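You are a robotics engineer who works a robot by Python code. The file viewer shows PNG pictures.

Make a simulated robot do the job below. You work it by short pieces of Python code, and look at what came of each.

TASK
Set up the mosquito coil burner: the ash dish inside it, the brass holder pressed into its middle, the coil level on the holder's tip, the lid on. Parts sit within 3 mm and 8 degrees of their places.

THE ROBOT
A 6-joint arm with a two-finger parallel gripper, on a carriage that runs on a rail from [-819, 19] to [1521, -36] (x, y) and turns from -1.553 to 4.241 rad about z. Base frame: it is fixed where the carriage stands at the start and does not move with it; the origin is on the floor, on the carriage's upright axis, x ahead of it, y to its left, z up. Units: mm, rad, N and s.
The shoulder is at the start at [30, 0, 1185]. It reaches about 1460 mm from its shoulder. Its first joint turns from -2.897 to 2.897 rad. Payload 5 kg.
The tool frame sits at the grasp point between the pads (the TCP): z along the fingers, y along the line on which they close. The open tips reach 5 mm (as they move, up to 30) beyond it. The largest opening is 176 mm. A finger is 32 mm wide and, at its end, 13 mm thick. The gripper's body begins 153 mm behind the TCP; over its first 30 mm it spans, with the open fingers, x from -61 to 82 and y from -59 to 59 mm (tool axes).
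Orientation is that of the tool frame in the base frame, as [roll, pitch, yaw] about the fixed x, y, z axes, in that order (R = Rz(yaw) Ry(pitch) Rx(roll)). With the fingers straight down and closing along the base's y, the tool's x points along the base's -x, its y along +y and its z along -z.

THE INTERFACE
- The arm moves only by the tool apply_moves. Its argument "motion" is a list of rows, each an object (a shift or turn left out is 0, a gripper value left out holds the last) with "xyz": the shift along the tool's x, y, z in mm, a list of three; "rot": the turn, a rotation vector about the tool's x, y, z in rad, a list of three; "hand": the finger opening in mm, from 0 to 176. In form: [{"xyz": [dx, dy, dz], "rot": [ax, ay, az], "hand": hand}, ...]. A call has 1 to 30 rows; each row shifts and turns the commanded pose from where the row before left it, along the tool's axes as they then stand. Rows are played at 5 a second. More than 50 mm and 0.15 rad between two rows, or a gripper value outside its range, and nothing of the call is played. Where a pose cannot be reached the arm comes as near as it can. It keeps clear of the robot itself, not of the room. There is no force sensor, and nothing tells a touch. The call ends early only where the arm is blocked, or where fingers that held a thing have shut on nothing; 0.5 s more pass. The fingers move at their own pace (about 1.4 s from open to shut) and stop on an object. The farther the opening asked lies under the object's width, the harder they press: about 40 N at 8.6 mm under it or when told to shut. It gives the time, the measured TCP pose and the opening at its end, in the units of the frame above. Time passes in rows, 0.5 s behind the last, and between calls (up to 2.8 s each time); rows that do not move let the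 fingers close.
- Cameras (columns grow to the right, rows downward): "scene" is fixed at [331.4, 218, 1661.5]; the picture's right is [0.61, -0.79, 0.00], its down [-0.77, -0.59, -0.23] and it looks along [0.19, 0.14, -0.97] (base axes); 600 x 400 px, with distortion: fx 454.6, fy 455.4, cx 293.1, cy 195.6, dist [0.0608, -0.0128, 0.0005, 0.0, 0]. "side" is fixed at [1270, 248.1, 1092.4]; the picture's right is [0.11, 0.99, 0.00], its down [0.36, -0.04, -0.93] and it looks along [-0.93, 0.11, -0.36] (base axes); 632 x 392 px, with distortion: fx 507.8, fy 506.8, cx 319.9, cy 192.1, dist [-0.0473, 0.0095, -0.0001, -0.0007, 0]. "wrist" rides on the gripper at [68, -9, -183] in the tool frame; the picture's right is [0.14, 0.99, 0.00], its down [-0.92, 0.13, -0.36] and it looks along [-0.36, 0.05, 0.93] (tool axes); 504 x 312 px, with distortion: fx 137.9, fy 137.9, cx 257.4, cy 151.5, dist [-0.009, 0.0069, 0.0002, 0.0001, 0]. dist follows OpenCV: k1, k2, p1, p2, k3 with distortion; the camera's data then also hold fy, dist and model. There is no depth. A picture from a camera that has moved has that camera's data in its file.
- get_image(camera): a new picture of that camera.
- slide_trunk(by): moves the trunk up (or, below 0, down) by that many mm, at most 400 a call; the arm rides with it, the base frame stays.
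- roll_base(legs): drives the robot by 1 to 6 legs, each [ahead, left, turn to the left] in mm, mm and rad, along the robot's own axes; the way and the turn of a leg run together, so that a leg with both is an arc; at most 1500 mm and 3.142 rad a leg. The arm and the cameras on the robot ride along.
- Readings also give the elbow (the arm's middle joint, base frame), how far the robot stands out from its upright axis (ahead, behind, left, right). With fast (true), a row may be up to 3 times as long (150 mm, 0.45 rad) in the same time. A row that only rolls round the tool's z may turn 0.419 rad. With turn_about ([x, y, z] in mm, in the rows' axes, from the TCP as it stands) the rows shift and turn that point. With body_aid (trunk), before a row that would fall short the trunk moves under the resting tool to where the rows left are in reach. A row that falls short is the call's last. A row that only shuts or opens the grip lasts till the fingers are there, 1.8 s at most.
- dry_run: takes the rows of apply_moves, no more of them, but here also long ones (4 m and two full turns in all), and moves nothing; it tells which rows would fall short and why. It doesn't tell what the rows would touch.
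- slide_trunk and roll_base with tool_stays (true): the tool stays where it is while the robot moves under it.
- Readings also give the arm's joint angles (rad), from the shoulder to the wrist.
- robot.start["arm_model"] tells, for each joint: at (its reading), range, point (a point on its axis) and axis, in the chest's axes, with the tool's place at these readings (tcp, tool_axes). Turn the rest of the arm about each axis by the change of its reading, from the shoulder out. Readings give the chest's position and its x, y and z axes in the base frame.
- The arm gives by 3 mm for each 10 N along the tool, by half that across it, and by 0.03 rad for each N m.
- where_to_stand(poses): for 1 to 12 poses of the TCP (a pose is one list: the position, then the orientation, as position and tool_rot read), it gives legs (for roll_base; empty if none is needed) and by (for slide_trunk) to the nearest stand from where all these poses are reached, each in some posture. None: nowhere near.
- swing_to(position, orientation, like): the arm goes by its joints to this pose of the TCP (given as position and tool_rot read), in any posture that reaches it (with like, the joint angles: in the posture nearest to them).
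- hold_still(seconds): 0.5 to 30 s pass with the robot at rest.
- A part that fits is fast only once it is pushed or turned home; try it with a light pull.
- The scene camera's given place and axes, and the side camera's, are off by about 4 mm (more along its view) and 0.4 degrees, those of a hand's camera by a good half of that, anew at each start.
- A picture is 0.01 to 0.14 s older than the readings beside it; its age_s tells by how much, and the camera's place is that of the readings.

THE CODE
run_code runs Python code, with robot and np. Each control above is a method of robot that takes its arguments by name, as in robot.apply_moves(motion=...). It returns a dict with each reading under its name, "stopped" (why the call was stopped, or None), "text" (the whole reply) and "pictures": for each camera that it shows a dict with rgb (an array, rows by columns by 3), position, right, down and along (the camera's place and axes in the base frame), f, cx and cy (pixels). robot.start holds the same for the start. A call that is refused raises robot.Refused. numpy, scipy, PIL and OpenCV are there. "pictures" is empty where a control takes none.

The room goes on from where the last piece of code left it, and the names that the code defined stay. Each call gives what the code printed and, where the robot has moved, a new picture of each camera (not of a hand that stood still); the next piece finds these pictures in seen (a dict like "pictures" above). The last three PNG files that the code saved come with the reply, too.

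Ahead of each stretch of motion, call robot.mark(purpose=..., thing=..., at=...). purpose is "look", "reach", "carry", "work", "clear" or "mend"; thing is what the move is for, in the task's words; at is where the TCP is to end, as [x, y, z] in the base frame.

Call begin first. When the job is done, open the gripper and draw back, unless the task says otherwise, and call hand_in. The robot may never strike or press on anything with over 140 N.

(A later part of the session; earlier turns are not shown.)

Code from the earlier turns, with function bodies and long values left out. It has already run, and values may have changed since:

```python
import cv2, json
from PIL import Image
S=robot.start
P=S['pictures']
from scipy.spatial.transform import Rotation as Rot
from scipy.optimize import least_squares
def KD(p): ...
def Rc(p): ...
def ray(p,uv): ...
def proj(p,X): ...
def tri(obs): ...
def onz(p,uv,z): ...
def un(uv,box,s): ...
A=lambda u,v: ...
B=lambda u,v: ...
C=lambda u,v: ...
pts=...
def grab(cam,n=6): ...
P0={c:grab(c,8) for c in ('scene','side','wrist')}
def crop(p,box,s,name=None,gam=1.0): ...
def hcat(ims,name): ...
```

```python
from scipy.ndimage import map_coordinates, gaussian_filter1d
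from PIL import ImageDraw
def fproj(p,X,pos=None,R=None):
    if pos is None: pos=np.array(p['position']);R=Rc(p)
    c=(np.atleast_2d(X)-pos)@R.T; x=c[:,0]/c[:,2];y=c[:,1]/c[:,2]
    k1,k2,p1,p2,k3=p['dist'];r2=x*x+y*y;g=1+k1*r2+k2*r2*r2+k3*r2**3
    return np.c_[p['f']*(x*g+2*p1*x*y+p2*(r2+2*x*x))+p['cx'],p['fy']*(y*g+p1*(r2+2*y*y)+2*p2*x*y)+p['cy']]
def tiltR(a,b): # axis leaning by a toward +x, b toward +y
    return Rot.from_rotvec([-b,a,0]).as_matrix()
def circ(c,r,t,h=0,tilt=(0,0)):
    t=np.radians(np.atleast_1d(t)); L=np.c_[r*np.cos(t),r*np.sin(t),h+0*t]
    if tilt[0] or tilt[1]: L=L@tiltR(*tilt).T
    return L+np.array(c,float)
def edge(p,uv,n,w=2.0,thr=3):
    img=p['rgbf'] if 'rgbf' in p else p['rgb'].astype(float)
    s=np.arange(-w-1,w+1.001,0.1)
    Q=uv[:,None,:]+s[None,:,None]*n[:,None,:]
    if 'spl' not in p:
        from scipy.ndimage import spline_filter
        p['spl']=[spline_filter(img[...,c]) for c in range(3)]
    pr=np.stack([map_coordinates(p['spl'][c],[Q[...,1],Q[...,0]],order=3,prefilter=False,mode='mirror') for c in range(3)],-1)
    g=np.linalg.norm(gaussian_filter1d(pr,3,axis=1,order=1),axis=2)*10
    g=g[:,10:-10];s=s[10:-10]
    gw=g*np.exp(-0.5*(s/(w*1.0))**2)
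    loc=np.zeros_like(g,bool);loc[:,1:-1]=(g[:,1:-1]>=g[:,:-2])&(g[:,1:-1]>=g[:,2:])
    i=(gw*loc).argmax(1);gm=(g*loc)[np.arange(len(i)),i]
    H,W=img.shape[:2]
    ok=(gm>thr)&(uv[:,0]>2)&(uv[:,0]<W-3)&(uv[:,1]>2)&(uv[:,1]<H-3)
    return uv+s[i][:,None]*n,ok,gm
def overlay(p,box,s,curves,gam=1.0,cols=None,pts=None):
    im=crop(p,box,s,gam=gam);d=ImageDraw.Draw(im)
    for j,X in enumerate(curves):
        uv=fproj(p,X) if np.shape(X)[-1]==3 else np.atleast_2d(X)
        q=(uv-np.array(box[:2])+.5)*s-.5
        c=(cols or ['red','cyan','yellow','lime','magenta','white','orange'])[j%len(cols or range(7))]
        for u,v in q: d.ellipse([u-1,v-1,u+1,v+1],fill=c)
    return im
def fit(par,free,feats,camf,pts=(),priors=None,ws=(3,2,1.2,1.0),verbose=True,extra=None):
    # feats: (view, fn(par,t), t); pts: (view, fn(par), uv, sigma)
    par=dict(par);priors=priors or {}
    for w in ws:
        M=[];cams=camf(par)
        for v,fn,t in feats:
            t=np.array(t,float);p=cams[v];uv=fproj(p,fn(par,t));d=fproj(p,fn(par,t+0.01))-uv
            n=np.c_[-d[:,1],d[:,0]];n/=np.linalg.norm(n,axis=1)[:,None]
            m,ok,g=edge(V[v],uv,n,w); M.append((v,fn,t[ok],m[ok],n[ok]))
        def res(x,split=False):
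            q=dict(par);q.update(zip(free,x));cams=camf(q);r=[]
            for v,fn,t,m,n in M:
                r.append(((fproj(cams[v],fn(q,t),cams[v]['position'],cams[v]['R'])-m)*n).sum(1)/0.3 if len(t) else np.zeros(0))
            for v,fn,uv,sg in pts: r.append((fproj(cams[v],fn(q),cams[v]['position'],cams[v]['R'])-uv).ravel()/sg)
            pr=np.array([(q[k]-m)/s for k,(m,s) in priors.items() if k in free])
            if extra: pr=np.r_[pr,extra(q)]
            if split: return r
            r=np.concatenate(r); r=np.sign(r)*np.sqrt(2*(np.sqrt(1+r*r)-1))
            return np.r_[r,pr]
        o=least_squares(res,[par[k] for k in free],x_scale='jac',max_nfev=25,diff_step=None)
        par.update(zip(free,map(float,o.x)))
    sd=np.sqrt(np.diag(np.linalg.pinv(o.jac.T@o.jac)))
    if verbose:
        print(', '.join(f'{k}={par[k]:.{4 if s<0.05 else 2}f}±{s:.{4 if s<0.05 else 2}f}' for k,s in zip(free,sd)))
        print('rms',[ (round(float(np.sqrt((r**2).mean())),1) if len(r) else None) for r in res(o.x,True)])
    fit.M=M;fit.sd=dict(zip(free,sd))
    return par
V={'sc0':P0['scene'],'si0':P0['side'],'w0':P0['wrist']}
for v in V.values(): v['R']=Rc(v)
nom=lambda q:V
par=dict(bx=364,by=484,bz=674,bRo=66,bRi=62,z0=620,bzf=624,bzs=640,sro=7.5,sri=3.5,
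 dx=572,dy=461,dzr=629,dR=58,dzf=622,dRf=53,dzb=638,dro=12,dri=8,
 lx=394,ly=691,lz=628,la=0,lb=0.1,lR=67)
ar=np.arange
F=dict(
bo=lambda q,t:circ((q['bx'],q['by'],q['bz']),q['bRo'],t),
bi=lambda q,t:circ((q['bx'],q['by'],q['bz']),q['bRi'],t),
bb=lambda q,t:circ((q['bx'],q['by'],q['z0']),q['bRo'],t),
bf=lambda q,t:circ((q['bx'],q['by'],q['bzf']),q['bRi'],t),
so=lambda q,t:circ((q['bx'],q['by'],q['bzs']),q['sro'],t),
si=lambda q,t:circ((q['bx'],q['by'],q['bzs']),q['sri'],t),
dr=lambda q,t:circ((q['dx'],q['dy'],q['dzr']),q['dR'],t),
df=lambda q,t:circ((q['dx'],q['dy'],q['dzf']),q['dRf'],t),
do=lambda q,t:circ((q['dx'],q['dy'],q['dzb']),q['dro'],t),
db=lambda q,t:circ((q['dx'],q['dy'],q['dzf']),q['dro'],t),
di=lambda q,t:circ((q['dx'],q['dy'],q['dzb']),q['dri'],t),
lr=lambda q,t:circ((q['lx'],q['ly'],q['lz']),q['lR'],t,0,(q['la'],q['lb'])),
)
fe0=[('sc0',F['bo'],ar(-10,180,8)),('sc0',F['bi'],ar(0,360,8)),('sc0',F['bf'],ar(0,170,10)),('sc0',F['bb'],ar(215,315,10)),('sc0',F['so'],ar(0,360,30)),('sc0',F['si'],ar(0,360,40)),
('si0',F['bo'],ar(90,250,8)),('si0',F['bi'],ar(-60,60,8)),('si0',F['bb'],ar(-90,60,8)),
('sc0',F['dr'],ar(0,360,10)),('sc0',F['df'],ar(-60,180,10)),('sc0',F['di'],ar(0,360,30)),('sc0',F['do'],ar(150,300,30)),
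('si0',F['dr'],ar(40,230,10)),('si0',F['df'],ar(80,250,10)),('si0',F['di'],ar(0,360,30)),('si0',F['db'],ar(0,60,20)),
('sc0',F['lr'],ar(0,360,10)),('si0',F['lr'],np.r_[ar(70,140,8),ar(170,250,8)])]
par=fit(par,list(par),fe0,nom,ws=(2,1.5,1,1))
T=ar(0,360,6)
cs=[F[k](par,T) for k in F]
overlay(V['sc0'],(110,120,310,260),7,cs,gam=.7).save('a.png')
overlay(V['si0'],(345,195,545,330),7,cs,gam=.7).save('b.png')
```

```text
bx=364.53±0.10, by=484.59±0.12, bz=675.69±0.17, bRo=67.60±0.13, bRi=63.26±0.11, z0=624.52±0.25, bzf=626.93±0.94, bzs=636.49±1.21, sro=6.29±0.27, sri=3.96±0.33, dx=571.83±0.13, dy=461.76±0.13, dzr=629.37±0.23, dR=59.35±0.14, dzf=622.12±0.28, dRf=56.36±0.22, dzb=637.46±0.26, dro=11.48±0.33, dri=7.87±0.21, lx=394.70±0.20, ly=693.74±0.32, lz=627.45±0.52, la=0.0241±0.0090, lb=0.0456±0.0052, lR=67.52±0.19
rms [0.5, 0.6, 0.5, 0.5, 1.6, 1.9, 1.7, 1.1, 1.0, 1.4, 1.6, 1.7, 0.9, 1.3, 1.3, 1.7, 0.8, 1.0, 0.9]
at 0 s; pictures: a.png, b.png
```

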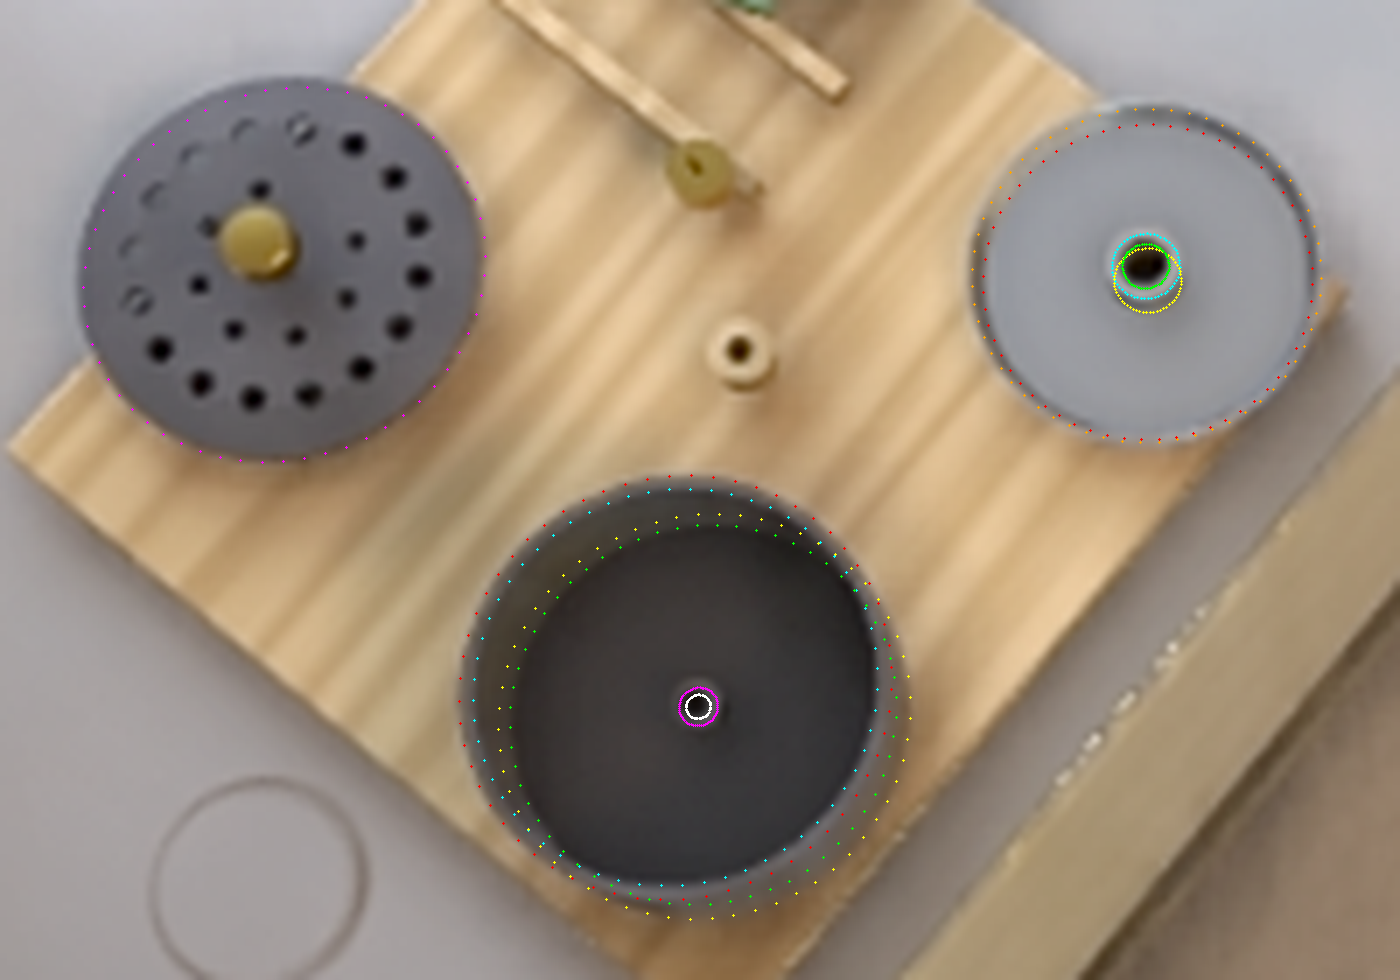

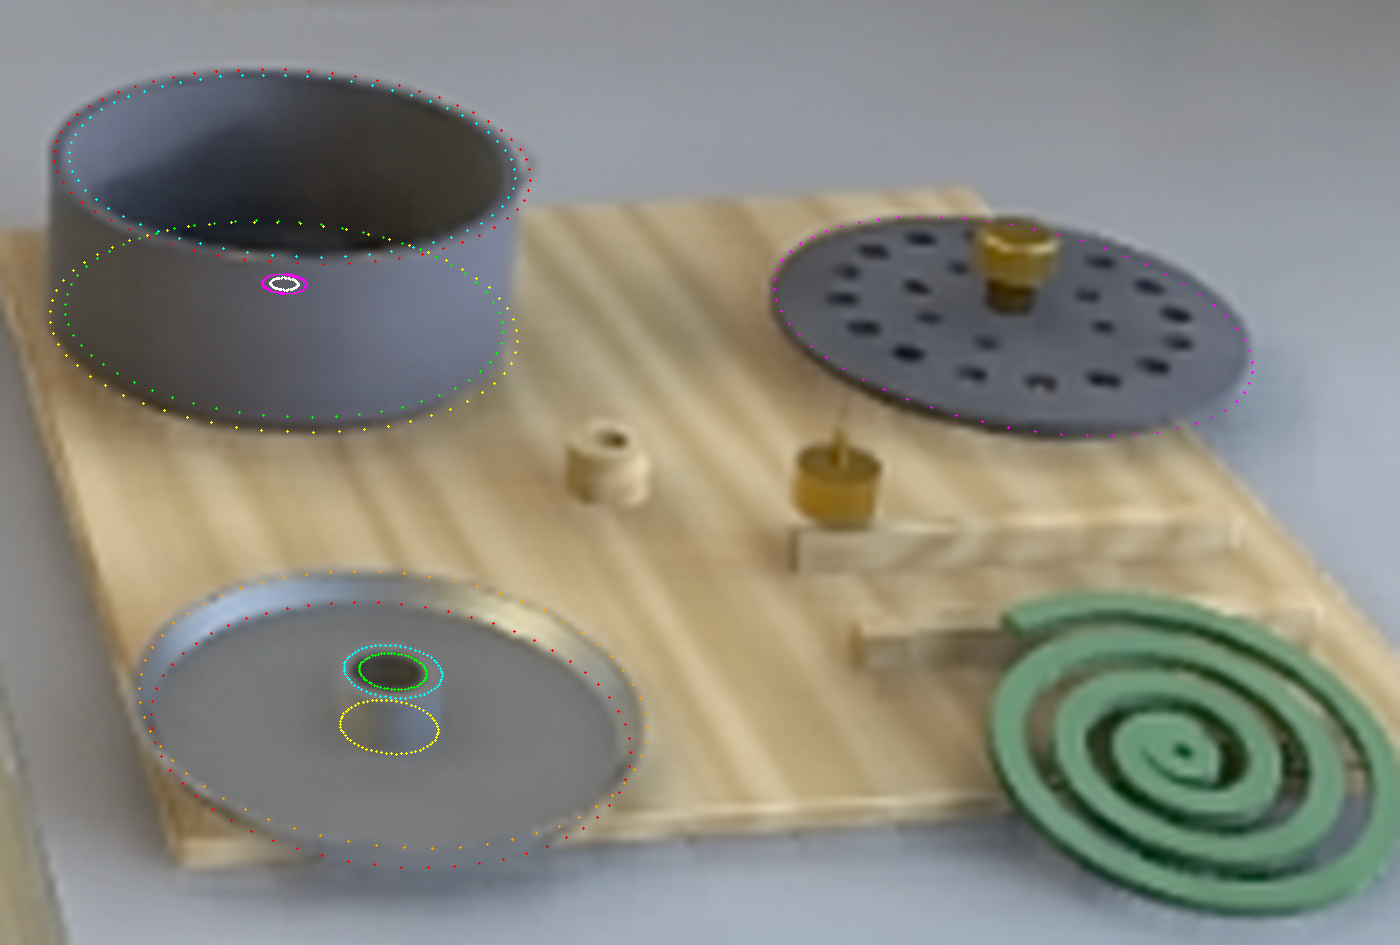

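```python
def Rof(r): return Rot.from_euler('xyz',r).as_matrix()
Rdown=np.diag([-1.,1,-1])
def Ryaw(a): return Rot.from_euler('z',a).as_matrix()@Rdown
def row(p0,R0,p1,R1,hand=None):
    r={'xyz':list(map(float,R0.T@(np.array(p1)-p0))),'rot':list(map(float,Rot.from_matrix(R0.T@R1).as_rotvec()))}
    if hand is not None:r['hand']=float(hand)
    return r
p0=np.array(S['position']);R0=Rof(S['tool_rot'])
def dry(ws,p=None,R=None):
    rows=[]
    for q,Q in ws:
        rows.append(row(p,R,q,Q));p=np.array(q,float);R=Q
    return robot.dry_run(motion=rows)['text']
W=[([571,461,760],Rdown),([571,461,655],Rdown),([571,461,730],Rdown),([364,484,730],Rdown),([364,484,660],Rdown),([364,484,730],Rdown),([503,598,730],Rdown),([503,598,665],Rdown),([613,642,700],Rdown),([613,642,640],Rdown),([394,693,730],Rdown),([394,693,670],Rdown)]
print(dry(W,p0,R0))
print(robot.where_to_stand(poses=[list(map(float,q))+[3.1416,0,3.1416] for q,_ in W])['text'])
o,d=ray(V['si0'],(245,35)); 
for x in (-200,-100,0,100,200,331): print(o+d*(x-o[0])/d[0])
# pins
def onx(p,uv,xt,pos=p0,R=R0):
    o,d=ray(p,uv);o=R.T@(o-pos);d=R.T@d;return o+d*(xt-o[0])/d[0]
for n,uv in dict(piv=(563,325),pivL=(130,335),j1=(912,600),j2=(928,811),tip=(878,992),tipo=(915,992),padtop=(868,832),Ltip1=(108,1025),Ltip2=(165,975)).items():
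    print(n,onx(V['si0'],un(uv,(0,0),5),-16 if n!='Ltip2' else 16))
for n,uv in dict(j1L=(335,455),j1R=(1178,557),j2L=(485,403),j2R=(1055,481),tL1=(584,389),tL2=(586,452),tR1=(959,439),tR2=(940,497)).items():
    print(n,onx(V['w0'],un(uv,(0,0),3),-15 if n[-1]=='2' else 15 if n[0]=='t' else 18))
```

```text
every row is in reach
legs: []
by: 0.0
[-200.    207.71  989.7 ]
[-100.    210.46  996.69]
[   0.    213.21 1003.67]
[ 100.    215.96 1010.66]
[ 200.    218.7  1017.65]
[ 331.   222.3 1026.8]
piv [ -16.     43.32 -153.9 ]
pivL [ -16.    -46.09 -154.06]
j1 [-16.   110.85 -91.92]
j2 [-16.   109.76 -42.34]
tip [-16.    93.92   2.01]
tipo [-16.   102.49   2.4 ]
padtop [-16.    95.7  -37.79]
Ltip1 [-16.   -82.04   2.2 ]
Ltip2 [ 16.   -81.86   2.33]
j1L [  18.   -107.08  -92.87]
j1R [ 18.   105.85 -91.92]
j2L [  18.   -105.33  -41.23]
j2R [ 18.   103.28 -44.76]
tL1 [ 15.   -90.45   5.52]
tL2 [-15.   -88.82   2.12]
tR1 [15.   89.47  6.35]
tR2 [-15.    87.     2.12]
at 0 s; pictures: scene, wrist, side
```

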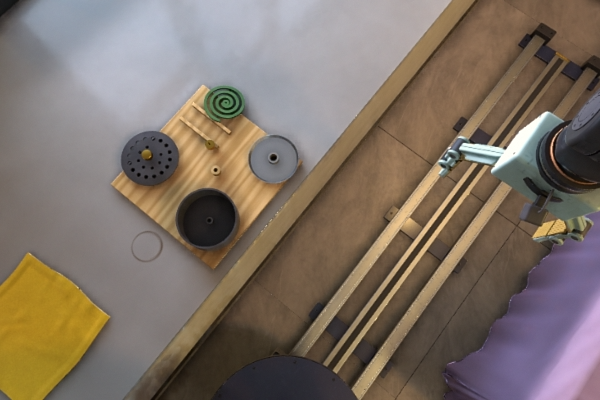

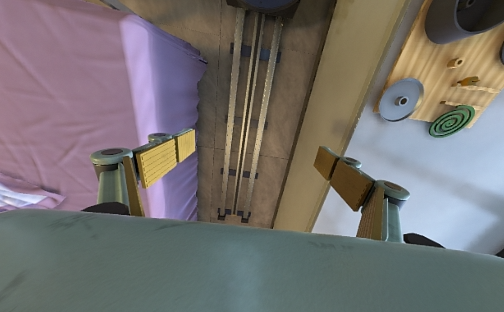

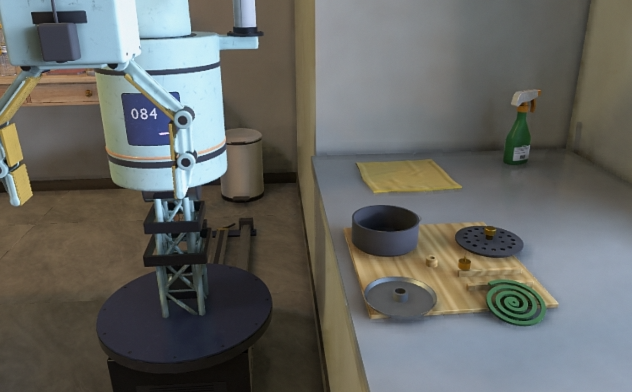

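```python
from scipy.spatial.transform import Slerp
from scipy.interpolate import CubicSpline
class St: pass
st=St(); st.p=np.array([683.5,47.0,870.4]); st.R=Rdown.copy(); st.w=176.; st.log=[]; st.last=S
def path(way,R1=None,hand=None,step=40,rstep=0.12,blend=25,rspan=(0,1),hspan=(0,1),nmin=2):
    Pp=np.array([st.p]+[np.array(w,float) for w in way])
    pl=[Pp[0]]
    for i in range(1,len(Pp)-1):
        a,b,c=Pp[i-1:i+2];la=np.linalg.norm(b-a);lc=np.linalg.norm(c-b)
        A_=b+(a-b)*min(blend/la,.5);C_=b+(c-b)*min(blend/lc,.5)
        for t in np.linspace(0,1,12): pl.append((1-t)**2*A_+2*t*(1-t)*b+t*t*C_)
    pl.append(Pp[-1]);pl=np.array(pl)
    s=np.r_[0,np.cumsum(np.linalg.norm(np.diff(pl,axis=0),axis=1))];L=s[-1]
    R1=st.R if R1 is None else R1
    ang=np.linalg.norm(Rot.from_matrix(st.R.T@R1).as_rotvec())/(rspan[1]-rspan[0])
    for n in range(nmin,31):
        k=np.arange(n)+.5;v=np.minimum(1,np.minimum(k,n-k)/2.0+0.1);v/=v.sum()
        if v.max()*L<=step and v.max()*ang<=rstep: break
    u=np.cumsum(v);sl=Slerp([0,1],Rot.from_matrix([st.R,R1]));out=[]
    fr=lambda x,sp:float(np.clip((x-sp[0])/(sp[1]-sp[0]),0,1))
    for x in u:
        p=np.array([np.interp(x*L,s,pl[:,j]) for j in range(3)]) if L>1e-9 else pl[0]
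        h=None if hand is None else (hand if x>=hspan[0] else st.w)
        out.append((p,sl(fr(x,rspan)).as_matrix(),h))
    return out
def play(ps,show=True):
    rows=[];p,R=st.p,st.R
    for q,Q,h in ps:
        rows.append(row(p,R,q,Q,h));p,R=np.array(q,float),Q
    r=robot.apply_moves(motion=rows)
    for q,Q,h in ps:
        if h is not None: st.w=h
    st.p,st.R=p,R;st.last=r;st.log.append((p,R,{k:v for k,v in r.items() if k!='pictures'}))
    if show: print('rows',len(rows),'stopped',r['stopped'],'t',r['time'],'cmd',p,'meas-cmd',np.array(r['position'])-p,'rot err mrad',1000*Rot.from_matrix(Rof(r['tool_rot'])@R.T).as_rotvec(),'w',r['width'])
    if r['stopped']: print(r['text'])
    return r
def snap(tag,cams=('wrist','side','scene'),n=4):
    for c in cams:
        p=grab(c,n);p['R']=Rc(p);p['tcp']=np.array(st.last['position']);p['tR']=Rof(st.last['tool_rot']);p['cmd']=st.p.copy();p['cR']=st.R.copy();p['w']=st.last['width'];p['q']=st.last['joint angles']
        V[{'wrist':'w','side':'si','scene':'sc'}[c]+str(tag)]=p
for k in ('w0','si0','sc0'):
    p=V[k];p['tcp']=np.array(S['position']);p['tR']=Rof(S['tool_rot']);p['cmd']=st.p.copy();p['cR']=st.R.copy();p['w']=S['width'];p['q']=S['joint angles']
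robot.mark(purpose='reach',thing='ash dish',at=[570,461,652])
r=play(path([[580,425,790]],hand=48,step=48))
print(r['text'])
snap(1)
crop(V['w1'],(130,0,430,230),5,'a.png')
crop(V['si1'],(300,0,560,340),4,'b.png')
```

```text
rows 10 stopped None t 2.5 cmd [580. 425. 790.] meas-cmd [-2.5  0.7 -2.9] rot err mrad [-4.59  0.01 -3.59] w 47.4
time: 2.5
position: [577.5, 425.7, 787.1]
tool_rot: [-3.137, 0.0, 3.138]
width: 47.4
joint angles: [-0.661, 0.883, 0.0, 1.998, -0.014, 0.262, 0.679]
elbow: [447.9, 326.5, 1563.0]
joints allow a turn about the tool's z of: [2.269, -3.665]
trunk travel left (down, up): [-152.0, 198.0]
robot x, y, heading: [2.1, -1.8, 0.005]
stands out: [1754.0, 1052.0, 495.0, 247.0]
chest position: [-0.5, -0.7, 1185.7]
chest axes: [[1.0, -0.0001, 0.0], [0.0001, 1.0, 0.0001], [0.0, -0.0001, 1.0]]
at 2 s; pictures: scene, wrist, side, a.png, b.png
```

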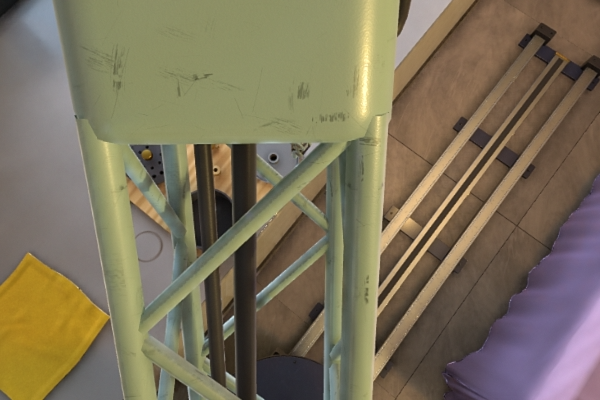

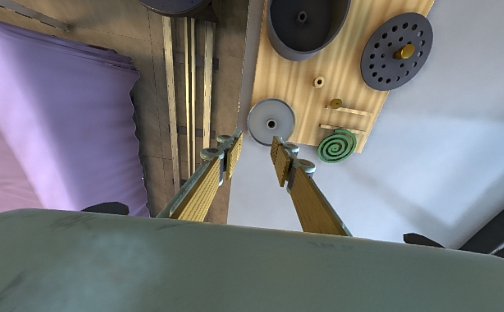

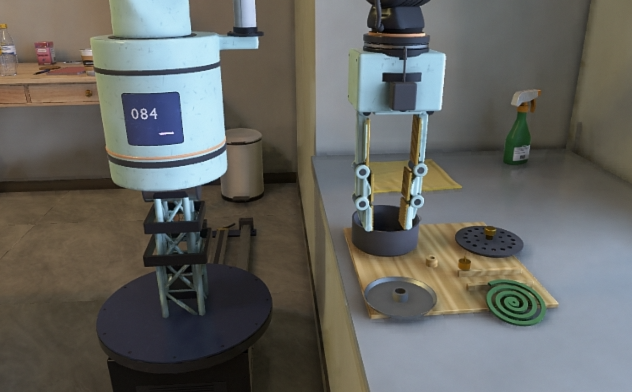

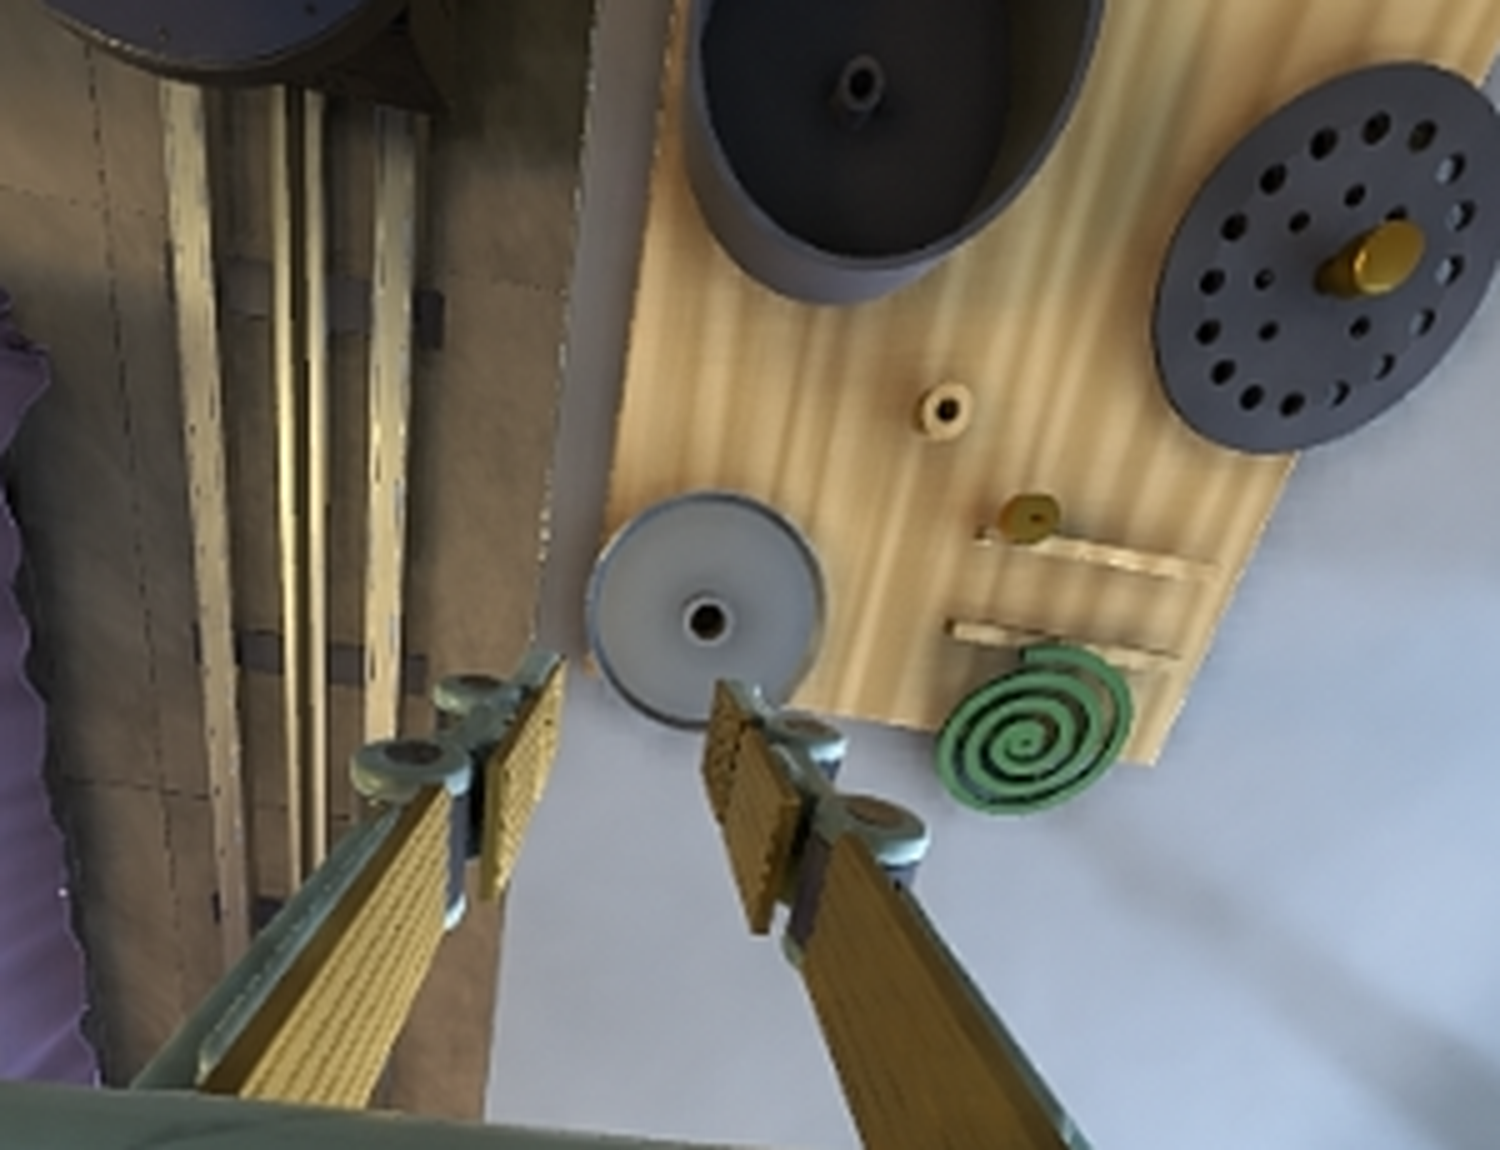

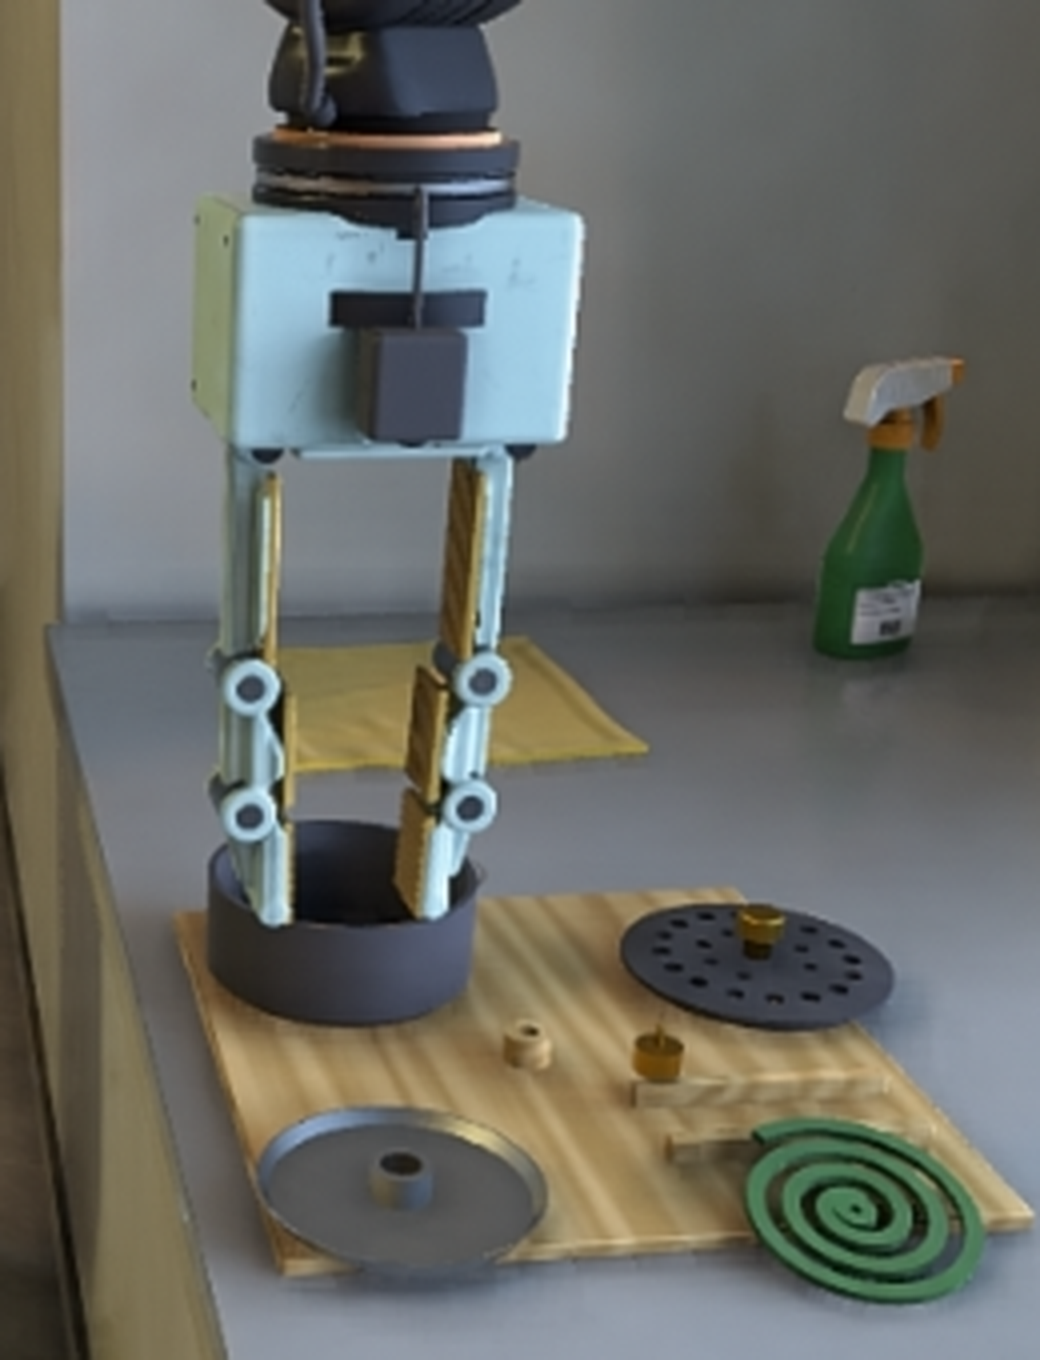

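```python
def mount(p,r): 
    R=Rof(r['tool_rot']);return R.T@(p['position']-np.array(r['position'])),Rc(p)@R
m0=mount(S['pictures']['wrist'],S);print(m0)
print(r['pictures'].keys())
if 'wrist' in r['pictures']: print(mount(r['pictures']['wrist'],r))
print(mount(V['w1'],r)); print(mount(seen['wrist'],r))
g=robot.get_image(camera='wrist');print(g['text'],g['taken']);print(mount(g['pictures']['wrist'],r))
print(V['w0']['position'],S['pictures']['wrist']['position'],V['sc1']['position'],V['w1']['sd'],V['si1']['sd'])
print(robot.dry_run(motion=[{'xyz':[0,0,0]}]))
```

```text
(array([  67.21,   -9.19, -184.1 ]), array([[ 0.14,  0.99, -0.  ],
       [-0.92,  0.13, -0.36],
       [-0.36,  0.05,  0.93]]))
dict_keys([])
(array([  66.77,   -8.79, -184.06]), array([[ 0.14,  0.99, -0.  ],
       [-0.92,  0.13, -0.36],
       [-0.36,  0.05,  0.93]]))
(array([  66.77,   -8.79, -184.06]), array([[ 0.14,  0.99, -0.  ],
       [-0.92,  0.13, -0.36],
       [-0.36,  0.05,  0.93]]))
taken 
(array([  66.77,   -8.79, -184.06]), array([[ 0.14,  0.99, -0.  ],
       [-0.92,  0.13, -0.36],
       [-0.36,  0.05,  0.93]]))
[ 616.8   37.8 1054.4] [ 616.8   37.8 1054.4] [ 331.4  218.  1661.5] 5.161685567611655 0.6034728952163189
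{'stopped': None, 'text': 'every row is in reach', 'every row is in reach': '', 'pictures': {}}
at 2 s; pictures: scene, wrist, side
```

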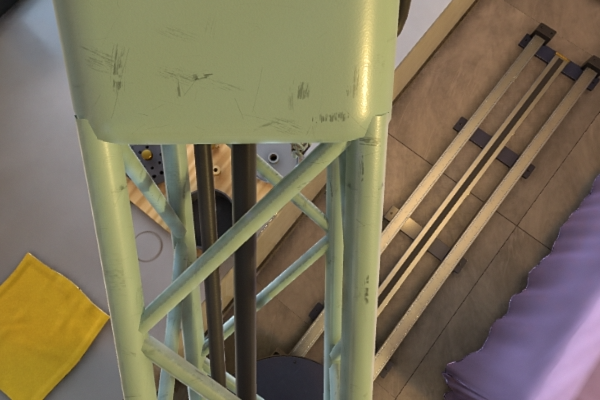

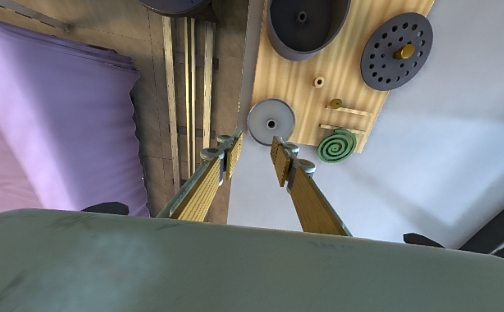

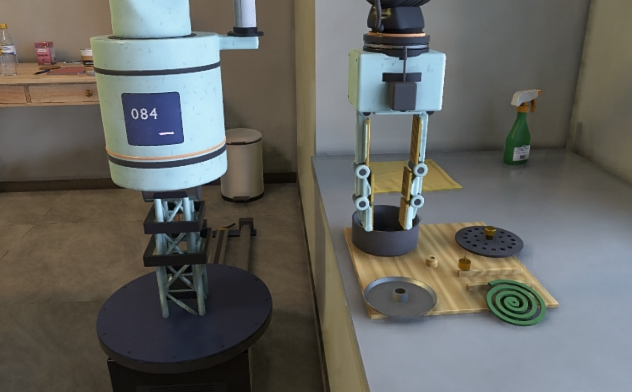

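```python
MP=np.array([67.0,-9.0,-184.08]);MR=m0[1]
def v3(q,k): return np.array([q.get(k+a,0.) for a in 'xyz'])
def rv(v): return cv2.Rodrigues(np.array(v,float))[0]
def tagof(k): return k[1:] if k[0]=='w' else k[2:]
def tool(q,tag):
    p=V['w'+str(tag)]
    if 'tcp2' not in p:
        Rw=p['R'].T@MR; Rm=Rot.from_matrix([Rw,p['tR']]).mean().as_matrix()
        p['tR2']=Rm;p['tcp2']=0.5*(p['tcp']+p['position']-Rm@MP)
    return p['tcp2']+v3(q,f'T{tag}p'),rv(v3(q,f'T{tag}r'))@p['tR2']
USE=[]
def camk(q,k):
    p=V[k];c={a:p[a] for a in('f','fy','cx','cy','dist','rgb')}
    if k[0]=='w':
        t,R=tool(q,k[1:]);c['position']=t+R@(MP+v3(q,'Wp'));c['R']=rv(v3(q,'Wr'))@MR@R.T
    else:
        n=k[:2].upper();c['position']=p['position']+p['R'].T@v3(q,n+'p');c['R']=rv(v3(q,n+'r'))@p['R']
    c['right'],c['down'],c['along']=c['R'];return c
class Cams(dict):
    def __init__(s,q): s.q=q
    def __missing__(s,k): s[k]=camk(s.q,k);return s[k]
PR={}
def addp(k,v,s=None):
    par[k]=v
    if s: PR[k]=(v,s)
for n,sp,sr in(('SC',3,.005),('SI',3,.005),('W',1.8,.003)):
    for a in 'xyz': addp(n+'p'+a,0.,sp*(1.6 if a=='z' else 1));addp(n+'r'+a,0.,sr)
def addT(tag):
    for a in 'xyz': addp(f'T{tag}p'+a,0.,.4);addp(f'T{tag}r'+a,0.,.001)
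    return [f'T{tag}{b}{a}' for b in 'pr' for a in 'xyz']
addT(0);addT(1)
addp('gx',18,2);addp('gy1',16.5,2);addp('gy2',15,2);addp('gz',-66,3);addp('gL2',48,3);addp('gL',88,4);addp('gyp',43,3);addp('gr',5,1)
def drop(q,w): dy=w/2+q['gy1']-q['gyp'];return q['gL']-np.sqrt(q['gL']**2-dy**2)
def pinT(q,w,sx,sy,j): return np.array([sx*q['gx'],sy*(w/2+q['gy%d'%j]),q['gz']-drop(q,w)+(q['gL2'] if j==2 else 0)])
def pinF(tag,sx,sy,j):
    def f(q,t):
        T_,R=tool(q,tag);t=np.radians(np.atleast_1d(t));w=V['w'+str(tag)]['w']+q.get(f'T{tag}w',0)
        return (pinT(q,w,sx,sy,j)+q['gr']*np.c_[0*t,np.cos(t),np.sin(t)])@R.T+T_
    return f
def pinP(tag,sx,sy,j):
    def f(q):
        T_,R=tool(q,tag);return R@pinT(q,V['w'+str(tag)]['w']+q.get(f'T{tag}w',0),sx,sy,j)+T_
    return f
def tipP(tag,sx,sy):
    def f(q):
        T_,R=tool(q,tag);w=V['w'+str(tag)]['w']+q.get(f'T{tag}w',0);return R@np.array([sx*q['gtx'],sy*w/2,q['gtz']-drop(q,w)])+T_
    return f
addp('gtx',15,1.5);addp('gtz',29,1.0)
addp('T0w',0,.7);addp('T1w',0,.7)
def P3(n): return lambda q:v3(q,n)
for n,X in dict(ws=(465,550,637),cc=(613,642,629),c1=(617,719,621),c2=(611,404,621),c3=(286,411,621),c4=(292,727,621),lk=(394.5,694,656),ht=(503,598,648)).items():
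    for a,x in zip('xyz',X): addp(n+a,float(x))
w1=lambda u,v:un((u,v),(130,0),5); s1=lambda u,v:un((u,v),(300,0),4)
DB=lambda q:np.array([q['dx'],q['dy'],q['dzb']]);SK=lambda q:np.array([q['bx'],q['by'],q['bzs']])
pt=[]
for f,k in((DB,'dishboss'),(P3('ws'),'woodsock'),(P3('cc'),'coilc'),(P3('ht'),'holdertop'),(P3('lk'),'lidknob'),(SK,'socket'),(P3('c1'),'boardc1'),(P3('c2'),'boardc2'),(P3('c3'),'boardc3'),(P3('c4'),'boardc4')):
    for p,uv in pts[k]:
        pt.append(('sc0' if p is P['scene'] else 'si0' if p is P['side'] else 'w0',f,uv,.6 if 'board' in k else .3))
pt+=[('w1',DB,w1(707,621),.3),('w1',P3('ws'),w1(947,410),.3),('w1',P3('cc'),w1(1025,742),.3),('w1',P3('ht'),w1(1034,517),.4),('w1',P3('lk'),w1(1391,254),.4),('w1',SK,w1(860,83),.3),('w1',P3('c1'),w1(1155,766),.6)]
gp=[('si1',pinP(1,-1,-1,1),s1(251,688),.3),('si1',pinP(1,-1,1,1),s1(483,680),.3),('si1',pinP(1,-1,-1,2),s1(249,816),.3),('si1',pinP(1,-1,1,2),s1(470,807),.3),
('si0',pinP(0,-1,1,1),un((912,600),(0,0),5),.3),('si0',pinP(0,-1,1,2),un((928,811),(0,0),5),.3),
('sc0',pinP(0,1,1,1),un((197,392),(420,90),6),.5),('sc0',pinP(0,1,1,2),un((137,451),(420,90),6),.5),('sc0',pinP(0,1,-1,1),un((928,886),(420,90),6),.5),('sc0',pinP(0,1,-1,2),un((810,910),(420,90),6),.5),
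('w0',pinP(0,1,-1,1),un((335,455),(0,0),3),.5),('w0',pinP(0,1,1,1),un((1178,557),(0,0),3),.5),('w0',pinP(0,1,-1,2),un((485,403),(0,0),3),.5),('w0',pinP(0,1,1,2),un((1055,481),(0,0),3),.5),
('w1',pinP(1,1,-1,1),w1(412,752),.5),('w1',pinP(1,1,1,1),w1(870,814),.5),('w1',pinP(1,1,-1,2),w1(474,684),.5),('w1',pinP(1,1,1,2),w1(805,729),.5),
('w1',tipP(1,1,-1),w1(566,657),.6),('w1',tipP(1,1,1),w1(718,679),.6),('w1',tipP(1,-1,1),w1(702,768),.8),
('w0',tipP(0,1,-1),un((584,389),(0,0),3),.6),('w0',tipP(0,-1,-1),un((586,452),(0,0),3),.6),('w0',tipP(0,1,1),un((959,439),(0,0),3),.6),('w0',tipP(0,-1,1),un((940,497),(0,0),3),.6),
('si0',tipP(0,-1,-1),un((108,1025),(0,0),5),.6),('si0',tipP(0,1,-1),un((165,975),(0,0),5),.6),('si1',tipP(1,-1,-1),s1(293,921),.6),('si1',tipP(1,-1,1),s1(412,915),.6)]
CAM=[n+b+a for n in('SC','SI','W') for b in 'pr' for a in 'xyz']
fr=[k for k in par if k in PR]+[n+a for n in('ws','cc','c1','c2','c3','c4','lk','ht') for a in 'xyz']+['dx','dy','dzb','bx','by','bzs']
old=dict(par)
par=fit(par,fr,[],Cams,pt+gp,PR,ws=(1,))
```

```text
SCpx=1.61±2.26, SCrx=0.0069±0.0022, SCpy=2.79±2.06, SCry=0.0022±0.0022, SCpz=0.73±1.76, SCrz=-0.0005±0.0017, SIpx=-0.50±1.42, SIrx=0.0021±0.0024, SIpy=1.01±1.83, SIry=0.0038±0.0019, SIpz=-3.89±1.20, SIrz=-0.0020±0.0017, Wpx=-0.19±0.59, Wrx=0.0004±0.0022, Wpy=0.44±0.36, Wry=-0.0017±0.0015, Wpz=0.97±1.03, Wrz=0.0004±0.0013, T0px=-0.12±0.37, T0rx=0.0008±0.0009, T0py=0.09±0.38, T0ry=0.0004±0.0009, T0pz=0.16±0.37, T0rz=0.0001±0.0009, T1px=0.11±0.37, T1rx=-0.0005±0.0009, T1py=-0.02±0.38, T1ry=-0.0004±0.0010, T1pz=-0.14±0.37, T1rz=-0.0000±0.0009, gx=17.10±0.46, gy1=19.13±0.30, gy2=17.99±0.31, gz=-65.85±0.96, gL2=49.96±0.32, gL=89.58±3.56, gyp=45.35±1.47, gr=5.00±1.00, gtx=15.64±0.35, gtz=28.72±0.88, T0w=0.05±0.49, T1w=0.22±0.49, wsx=458.67±0.87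, wsy=548.19±0.84, wsz=628.63±1.44, ccx=607.65±0.85, ccy=640.88±0.94, ccz=619.89±1.41, c1x=612.09±1.19, c1y=719.18±1.44, c1z=613.06±1.78, c2x=604.46±1.24, c2y=401.03±0.98, c2z=611.47±1.71, c3x=277.34±1.69, c3y=407.53±1.25, c3z=611.52±2.32, c4x=284.00±1.80, c4y=725.90±1.76, c4z=612.90±2.43, lkx=387.17±1.11, lky=693.05±1.21, lkz=648.03±1.69, htx=497.33±0.91, hty=596.50±0.92, htz=639.90±1.42, dx=565.18±0.77, dy=458.58±0.67, dzb=629.44±1.29, bx=357.16±0.97, by=480.74±0.83, bzs=634.79±1.55
rms [0.5, 0.2, 0.6, 0.1, 0.2, 0.3, 0.3, 0.3, 0.5, 0.6, 0.2, 1.2, 0.4, 0.4, 0.3, 0.2, 0.2, 0.4, 0.1, 0.3, 0.1, 0.4, 0.1, 0.1, 0.1, 0.1, 0.1, 0.2, 0.2, 0.5, 1.3, 0.3, 1.0, 0.2, 0.2, 0.2, 0.1, 0.1, 0.3, 0.4, 0.8, 0.4, 0.4, 0.3, 0.6, 2.9, 0.8, 0.6, 0.7, 1.2, 0.5, 0.4, 0.2, 0.5, 0.3, 0.1, 0.4, 0.2, 0.2, 0.5, 0.4, 0.8]
at 2 s; pictures: none, as the robot has not moved
```

```python
for k in('bz','z0','bzf','dzr','dzf','lz'): par[k]=old[k]-8.3
par['lx']=387;par['ly']=692
few=[('w1',F['bi'],ar(-120,120,8)),('w1',F['bo'],ar(40,120,8)),('w1',F['bb'],ar(-90,20,8)),('w1',F['bf'],ar(70,130,10)),('w1',F['so'],ar(90,271,30)),('w1',F['si'],ar(0,360,30)),
('w1',F['dr'],ar(70,250,10)),('w1',F['df'],ar(50,330,10)),('w1',F['di'],ar(0,360,30)),('w1',F['do'],ar(0,360,30)),('w1',F['lr'],ar(20,200,8)),
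('w0',F['bi'],ar(-80,20,10)),('w0',F['di'],ar(0,360,40)),('w0',F['df'],ar(20,200,15))]
fe=[f for f in fe0 if not(f[0]=='sc0' and f[1] in(F['lr'],F['dr']))]+[('sc0',F['lr'],ar(0,170,8))]+few
OBJ=['bz','bRo','bRi','z0','bzf','sro','sri','dzr','dR','dzf','dRf','dro','dri','lx','ly','lz','la','lb','lR']
lvl=lambda q:[(q[c+'z']-q['z0'])/.5 for c in('c1','c2','c3','c4')]
par=fit(par,fr+OBJ,fe,Cams,pt+gp,PR,ws=(1.5,1,1),extra=lvl)
cs=[F[k](par,T) for k in F]
overlay(camk(par,'w1'),(230,0,440,180),7,cs,gam=.7).save('a.png')
overlay(camk(par,'si0'),(345,195,545,330),7,cs,gam=.7).save('b.png')
```

```text
SCpx=1.97±1.86, SCrx=0.0061±0.0016, SCpy=2.97±1.58, SCry=0.0023±0.0018, SCpz=1.12±1.65, SCrz=-0.0020±0.0013, SIpx=-1.43±1.11, SIrx=0.0021±0.0013, SIpy=0.90±1.24, SIry=0.0025±0.0014, SIpz=-3.73±1.17, SIrz=-0.0011±0.0012, Wpx=0.39±0.49, Wrx=0.0034±0.0016, Wpy=0.31±0.30, Wry=-0.0022±0.0012, Wpz=1.06±0.99, Wrz=0.0007±0.0011, T0px=-0.04±0.36, T0rx=0.0013±0.0008, T0py=0.09±0.38, T0ry=0.0007±0.0009, T0pz=0.10±0.36, T0rz=-0.0001±0.0008, T1px=0.03±0.36, T1rx=-0.0007±0.0009, T1py=-0.01±0.38, T1ry=-0.0010±0.0009, T1pz=-0.07±0.36, T1rz=0.0001±0.0008, gx=17.34±0.42, gy1=19.13±0.30, gy2=17.99±0.31, gz=-65.97±0.94, gL2=49.93±0.31, gL=89.61±3.56, gyp=45.40±1.45, gr=5.00±1.00, gtx=15.63±0.35, gtz=28.71±0.87, T0w=0.02±0.48, T1w=0.21±0.48, wsx=459.34±0.76, wsy=548.23±0.76, wsz=629.12±1.28, ccx=608.24±0.79, ccy=640.89±0.85, ccz=620.66±1.27, c1x=613.17±1.11, c1y=717.74±1.21, c1z=616.59±1.25, c2x=605.73±1.32, c2y=400.29±0.97, c2z=616.59±1.25, c3x=279.11±1.58, c3y=407.42±1.18, c3z=616.74±1.26, c4x=286.15±1.61, c4y=724.93±1.46, c4z=616.76±1.26, lkx=388.02±0.96, lky=693.05±1.05, lkz=648.79±1.44, htx=498.03±0.81, hty=596.50±0.82, htz=640.52±1.27, dx=566.26±0.56, dy=459.15±0.51, dzb=629.84±1.09, bx=357.65±0.70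, by=481.12±0.61, bzs=634.68±1.19, bz=669.24±1.13, bRo=67.64±0.15, bRi=63.64±0.13, z0=616.91±1.16, bzf=618.97±1.32, sro=4.36±0.15, sri=4.40±0.13, dzr=621.31±1.12, dR=59.99±0.19, dzf=615.44±1.11, dRf=55.52±0.15, dro=8.36±0.19, dri=8.42±0.12, lx=389.76±0.89, ly=694.35±0.98, lz=614.89±1.56, la=0.1012±0.0144, lb=0.0723±0.0106, lR=69.63±0.44
rms [0.5, 0.6, 0.4, 0.6, 0.4, 0.4, 0.8, 1.0, 1.4, 0.6, 0.3, 0.3, 1.5, 0.5, 0.5, 1.9, 1.0, 1.3, 0.4, 0.5, 0.7, 1.0, 0.4, 0.5, 0.9, 0.6, 0.4, 0.4, 1.4, 0.4, 0.3, 0.5, 0.1, 1.0, 1.1, 0.3, 0.4, 0.5, 0.7, 0.3, 0.5, 0.4, 0.3, 1.1, 0.6, 0.4, 0.6, 0.5, 0.6, 1.6, 0.9, 0.9, 2.6, 0.7, 0.5, 2.1, 0.5, 1.2, 0.8, 0.1, 0.4, 0.8, 0.7, 0.7, 0.7, 0.1, 0.2, 0.3, 0.0, 0.2, 0.4, 0.5, 0.6, 0.4, 0.4, 0.2, 0.8, 3.0, 0.9, 0.6, 0.7, 1.2, 0.6, 0.4, 0.3, 0.5, 0.3, 0.2, 0.5, 0.4, 0.3, 0.7, 0.4, 0.7]
at 2 s; pictures: a.png, b.png
```

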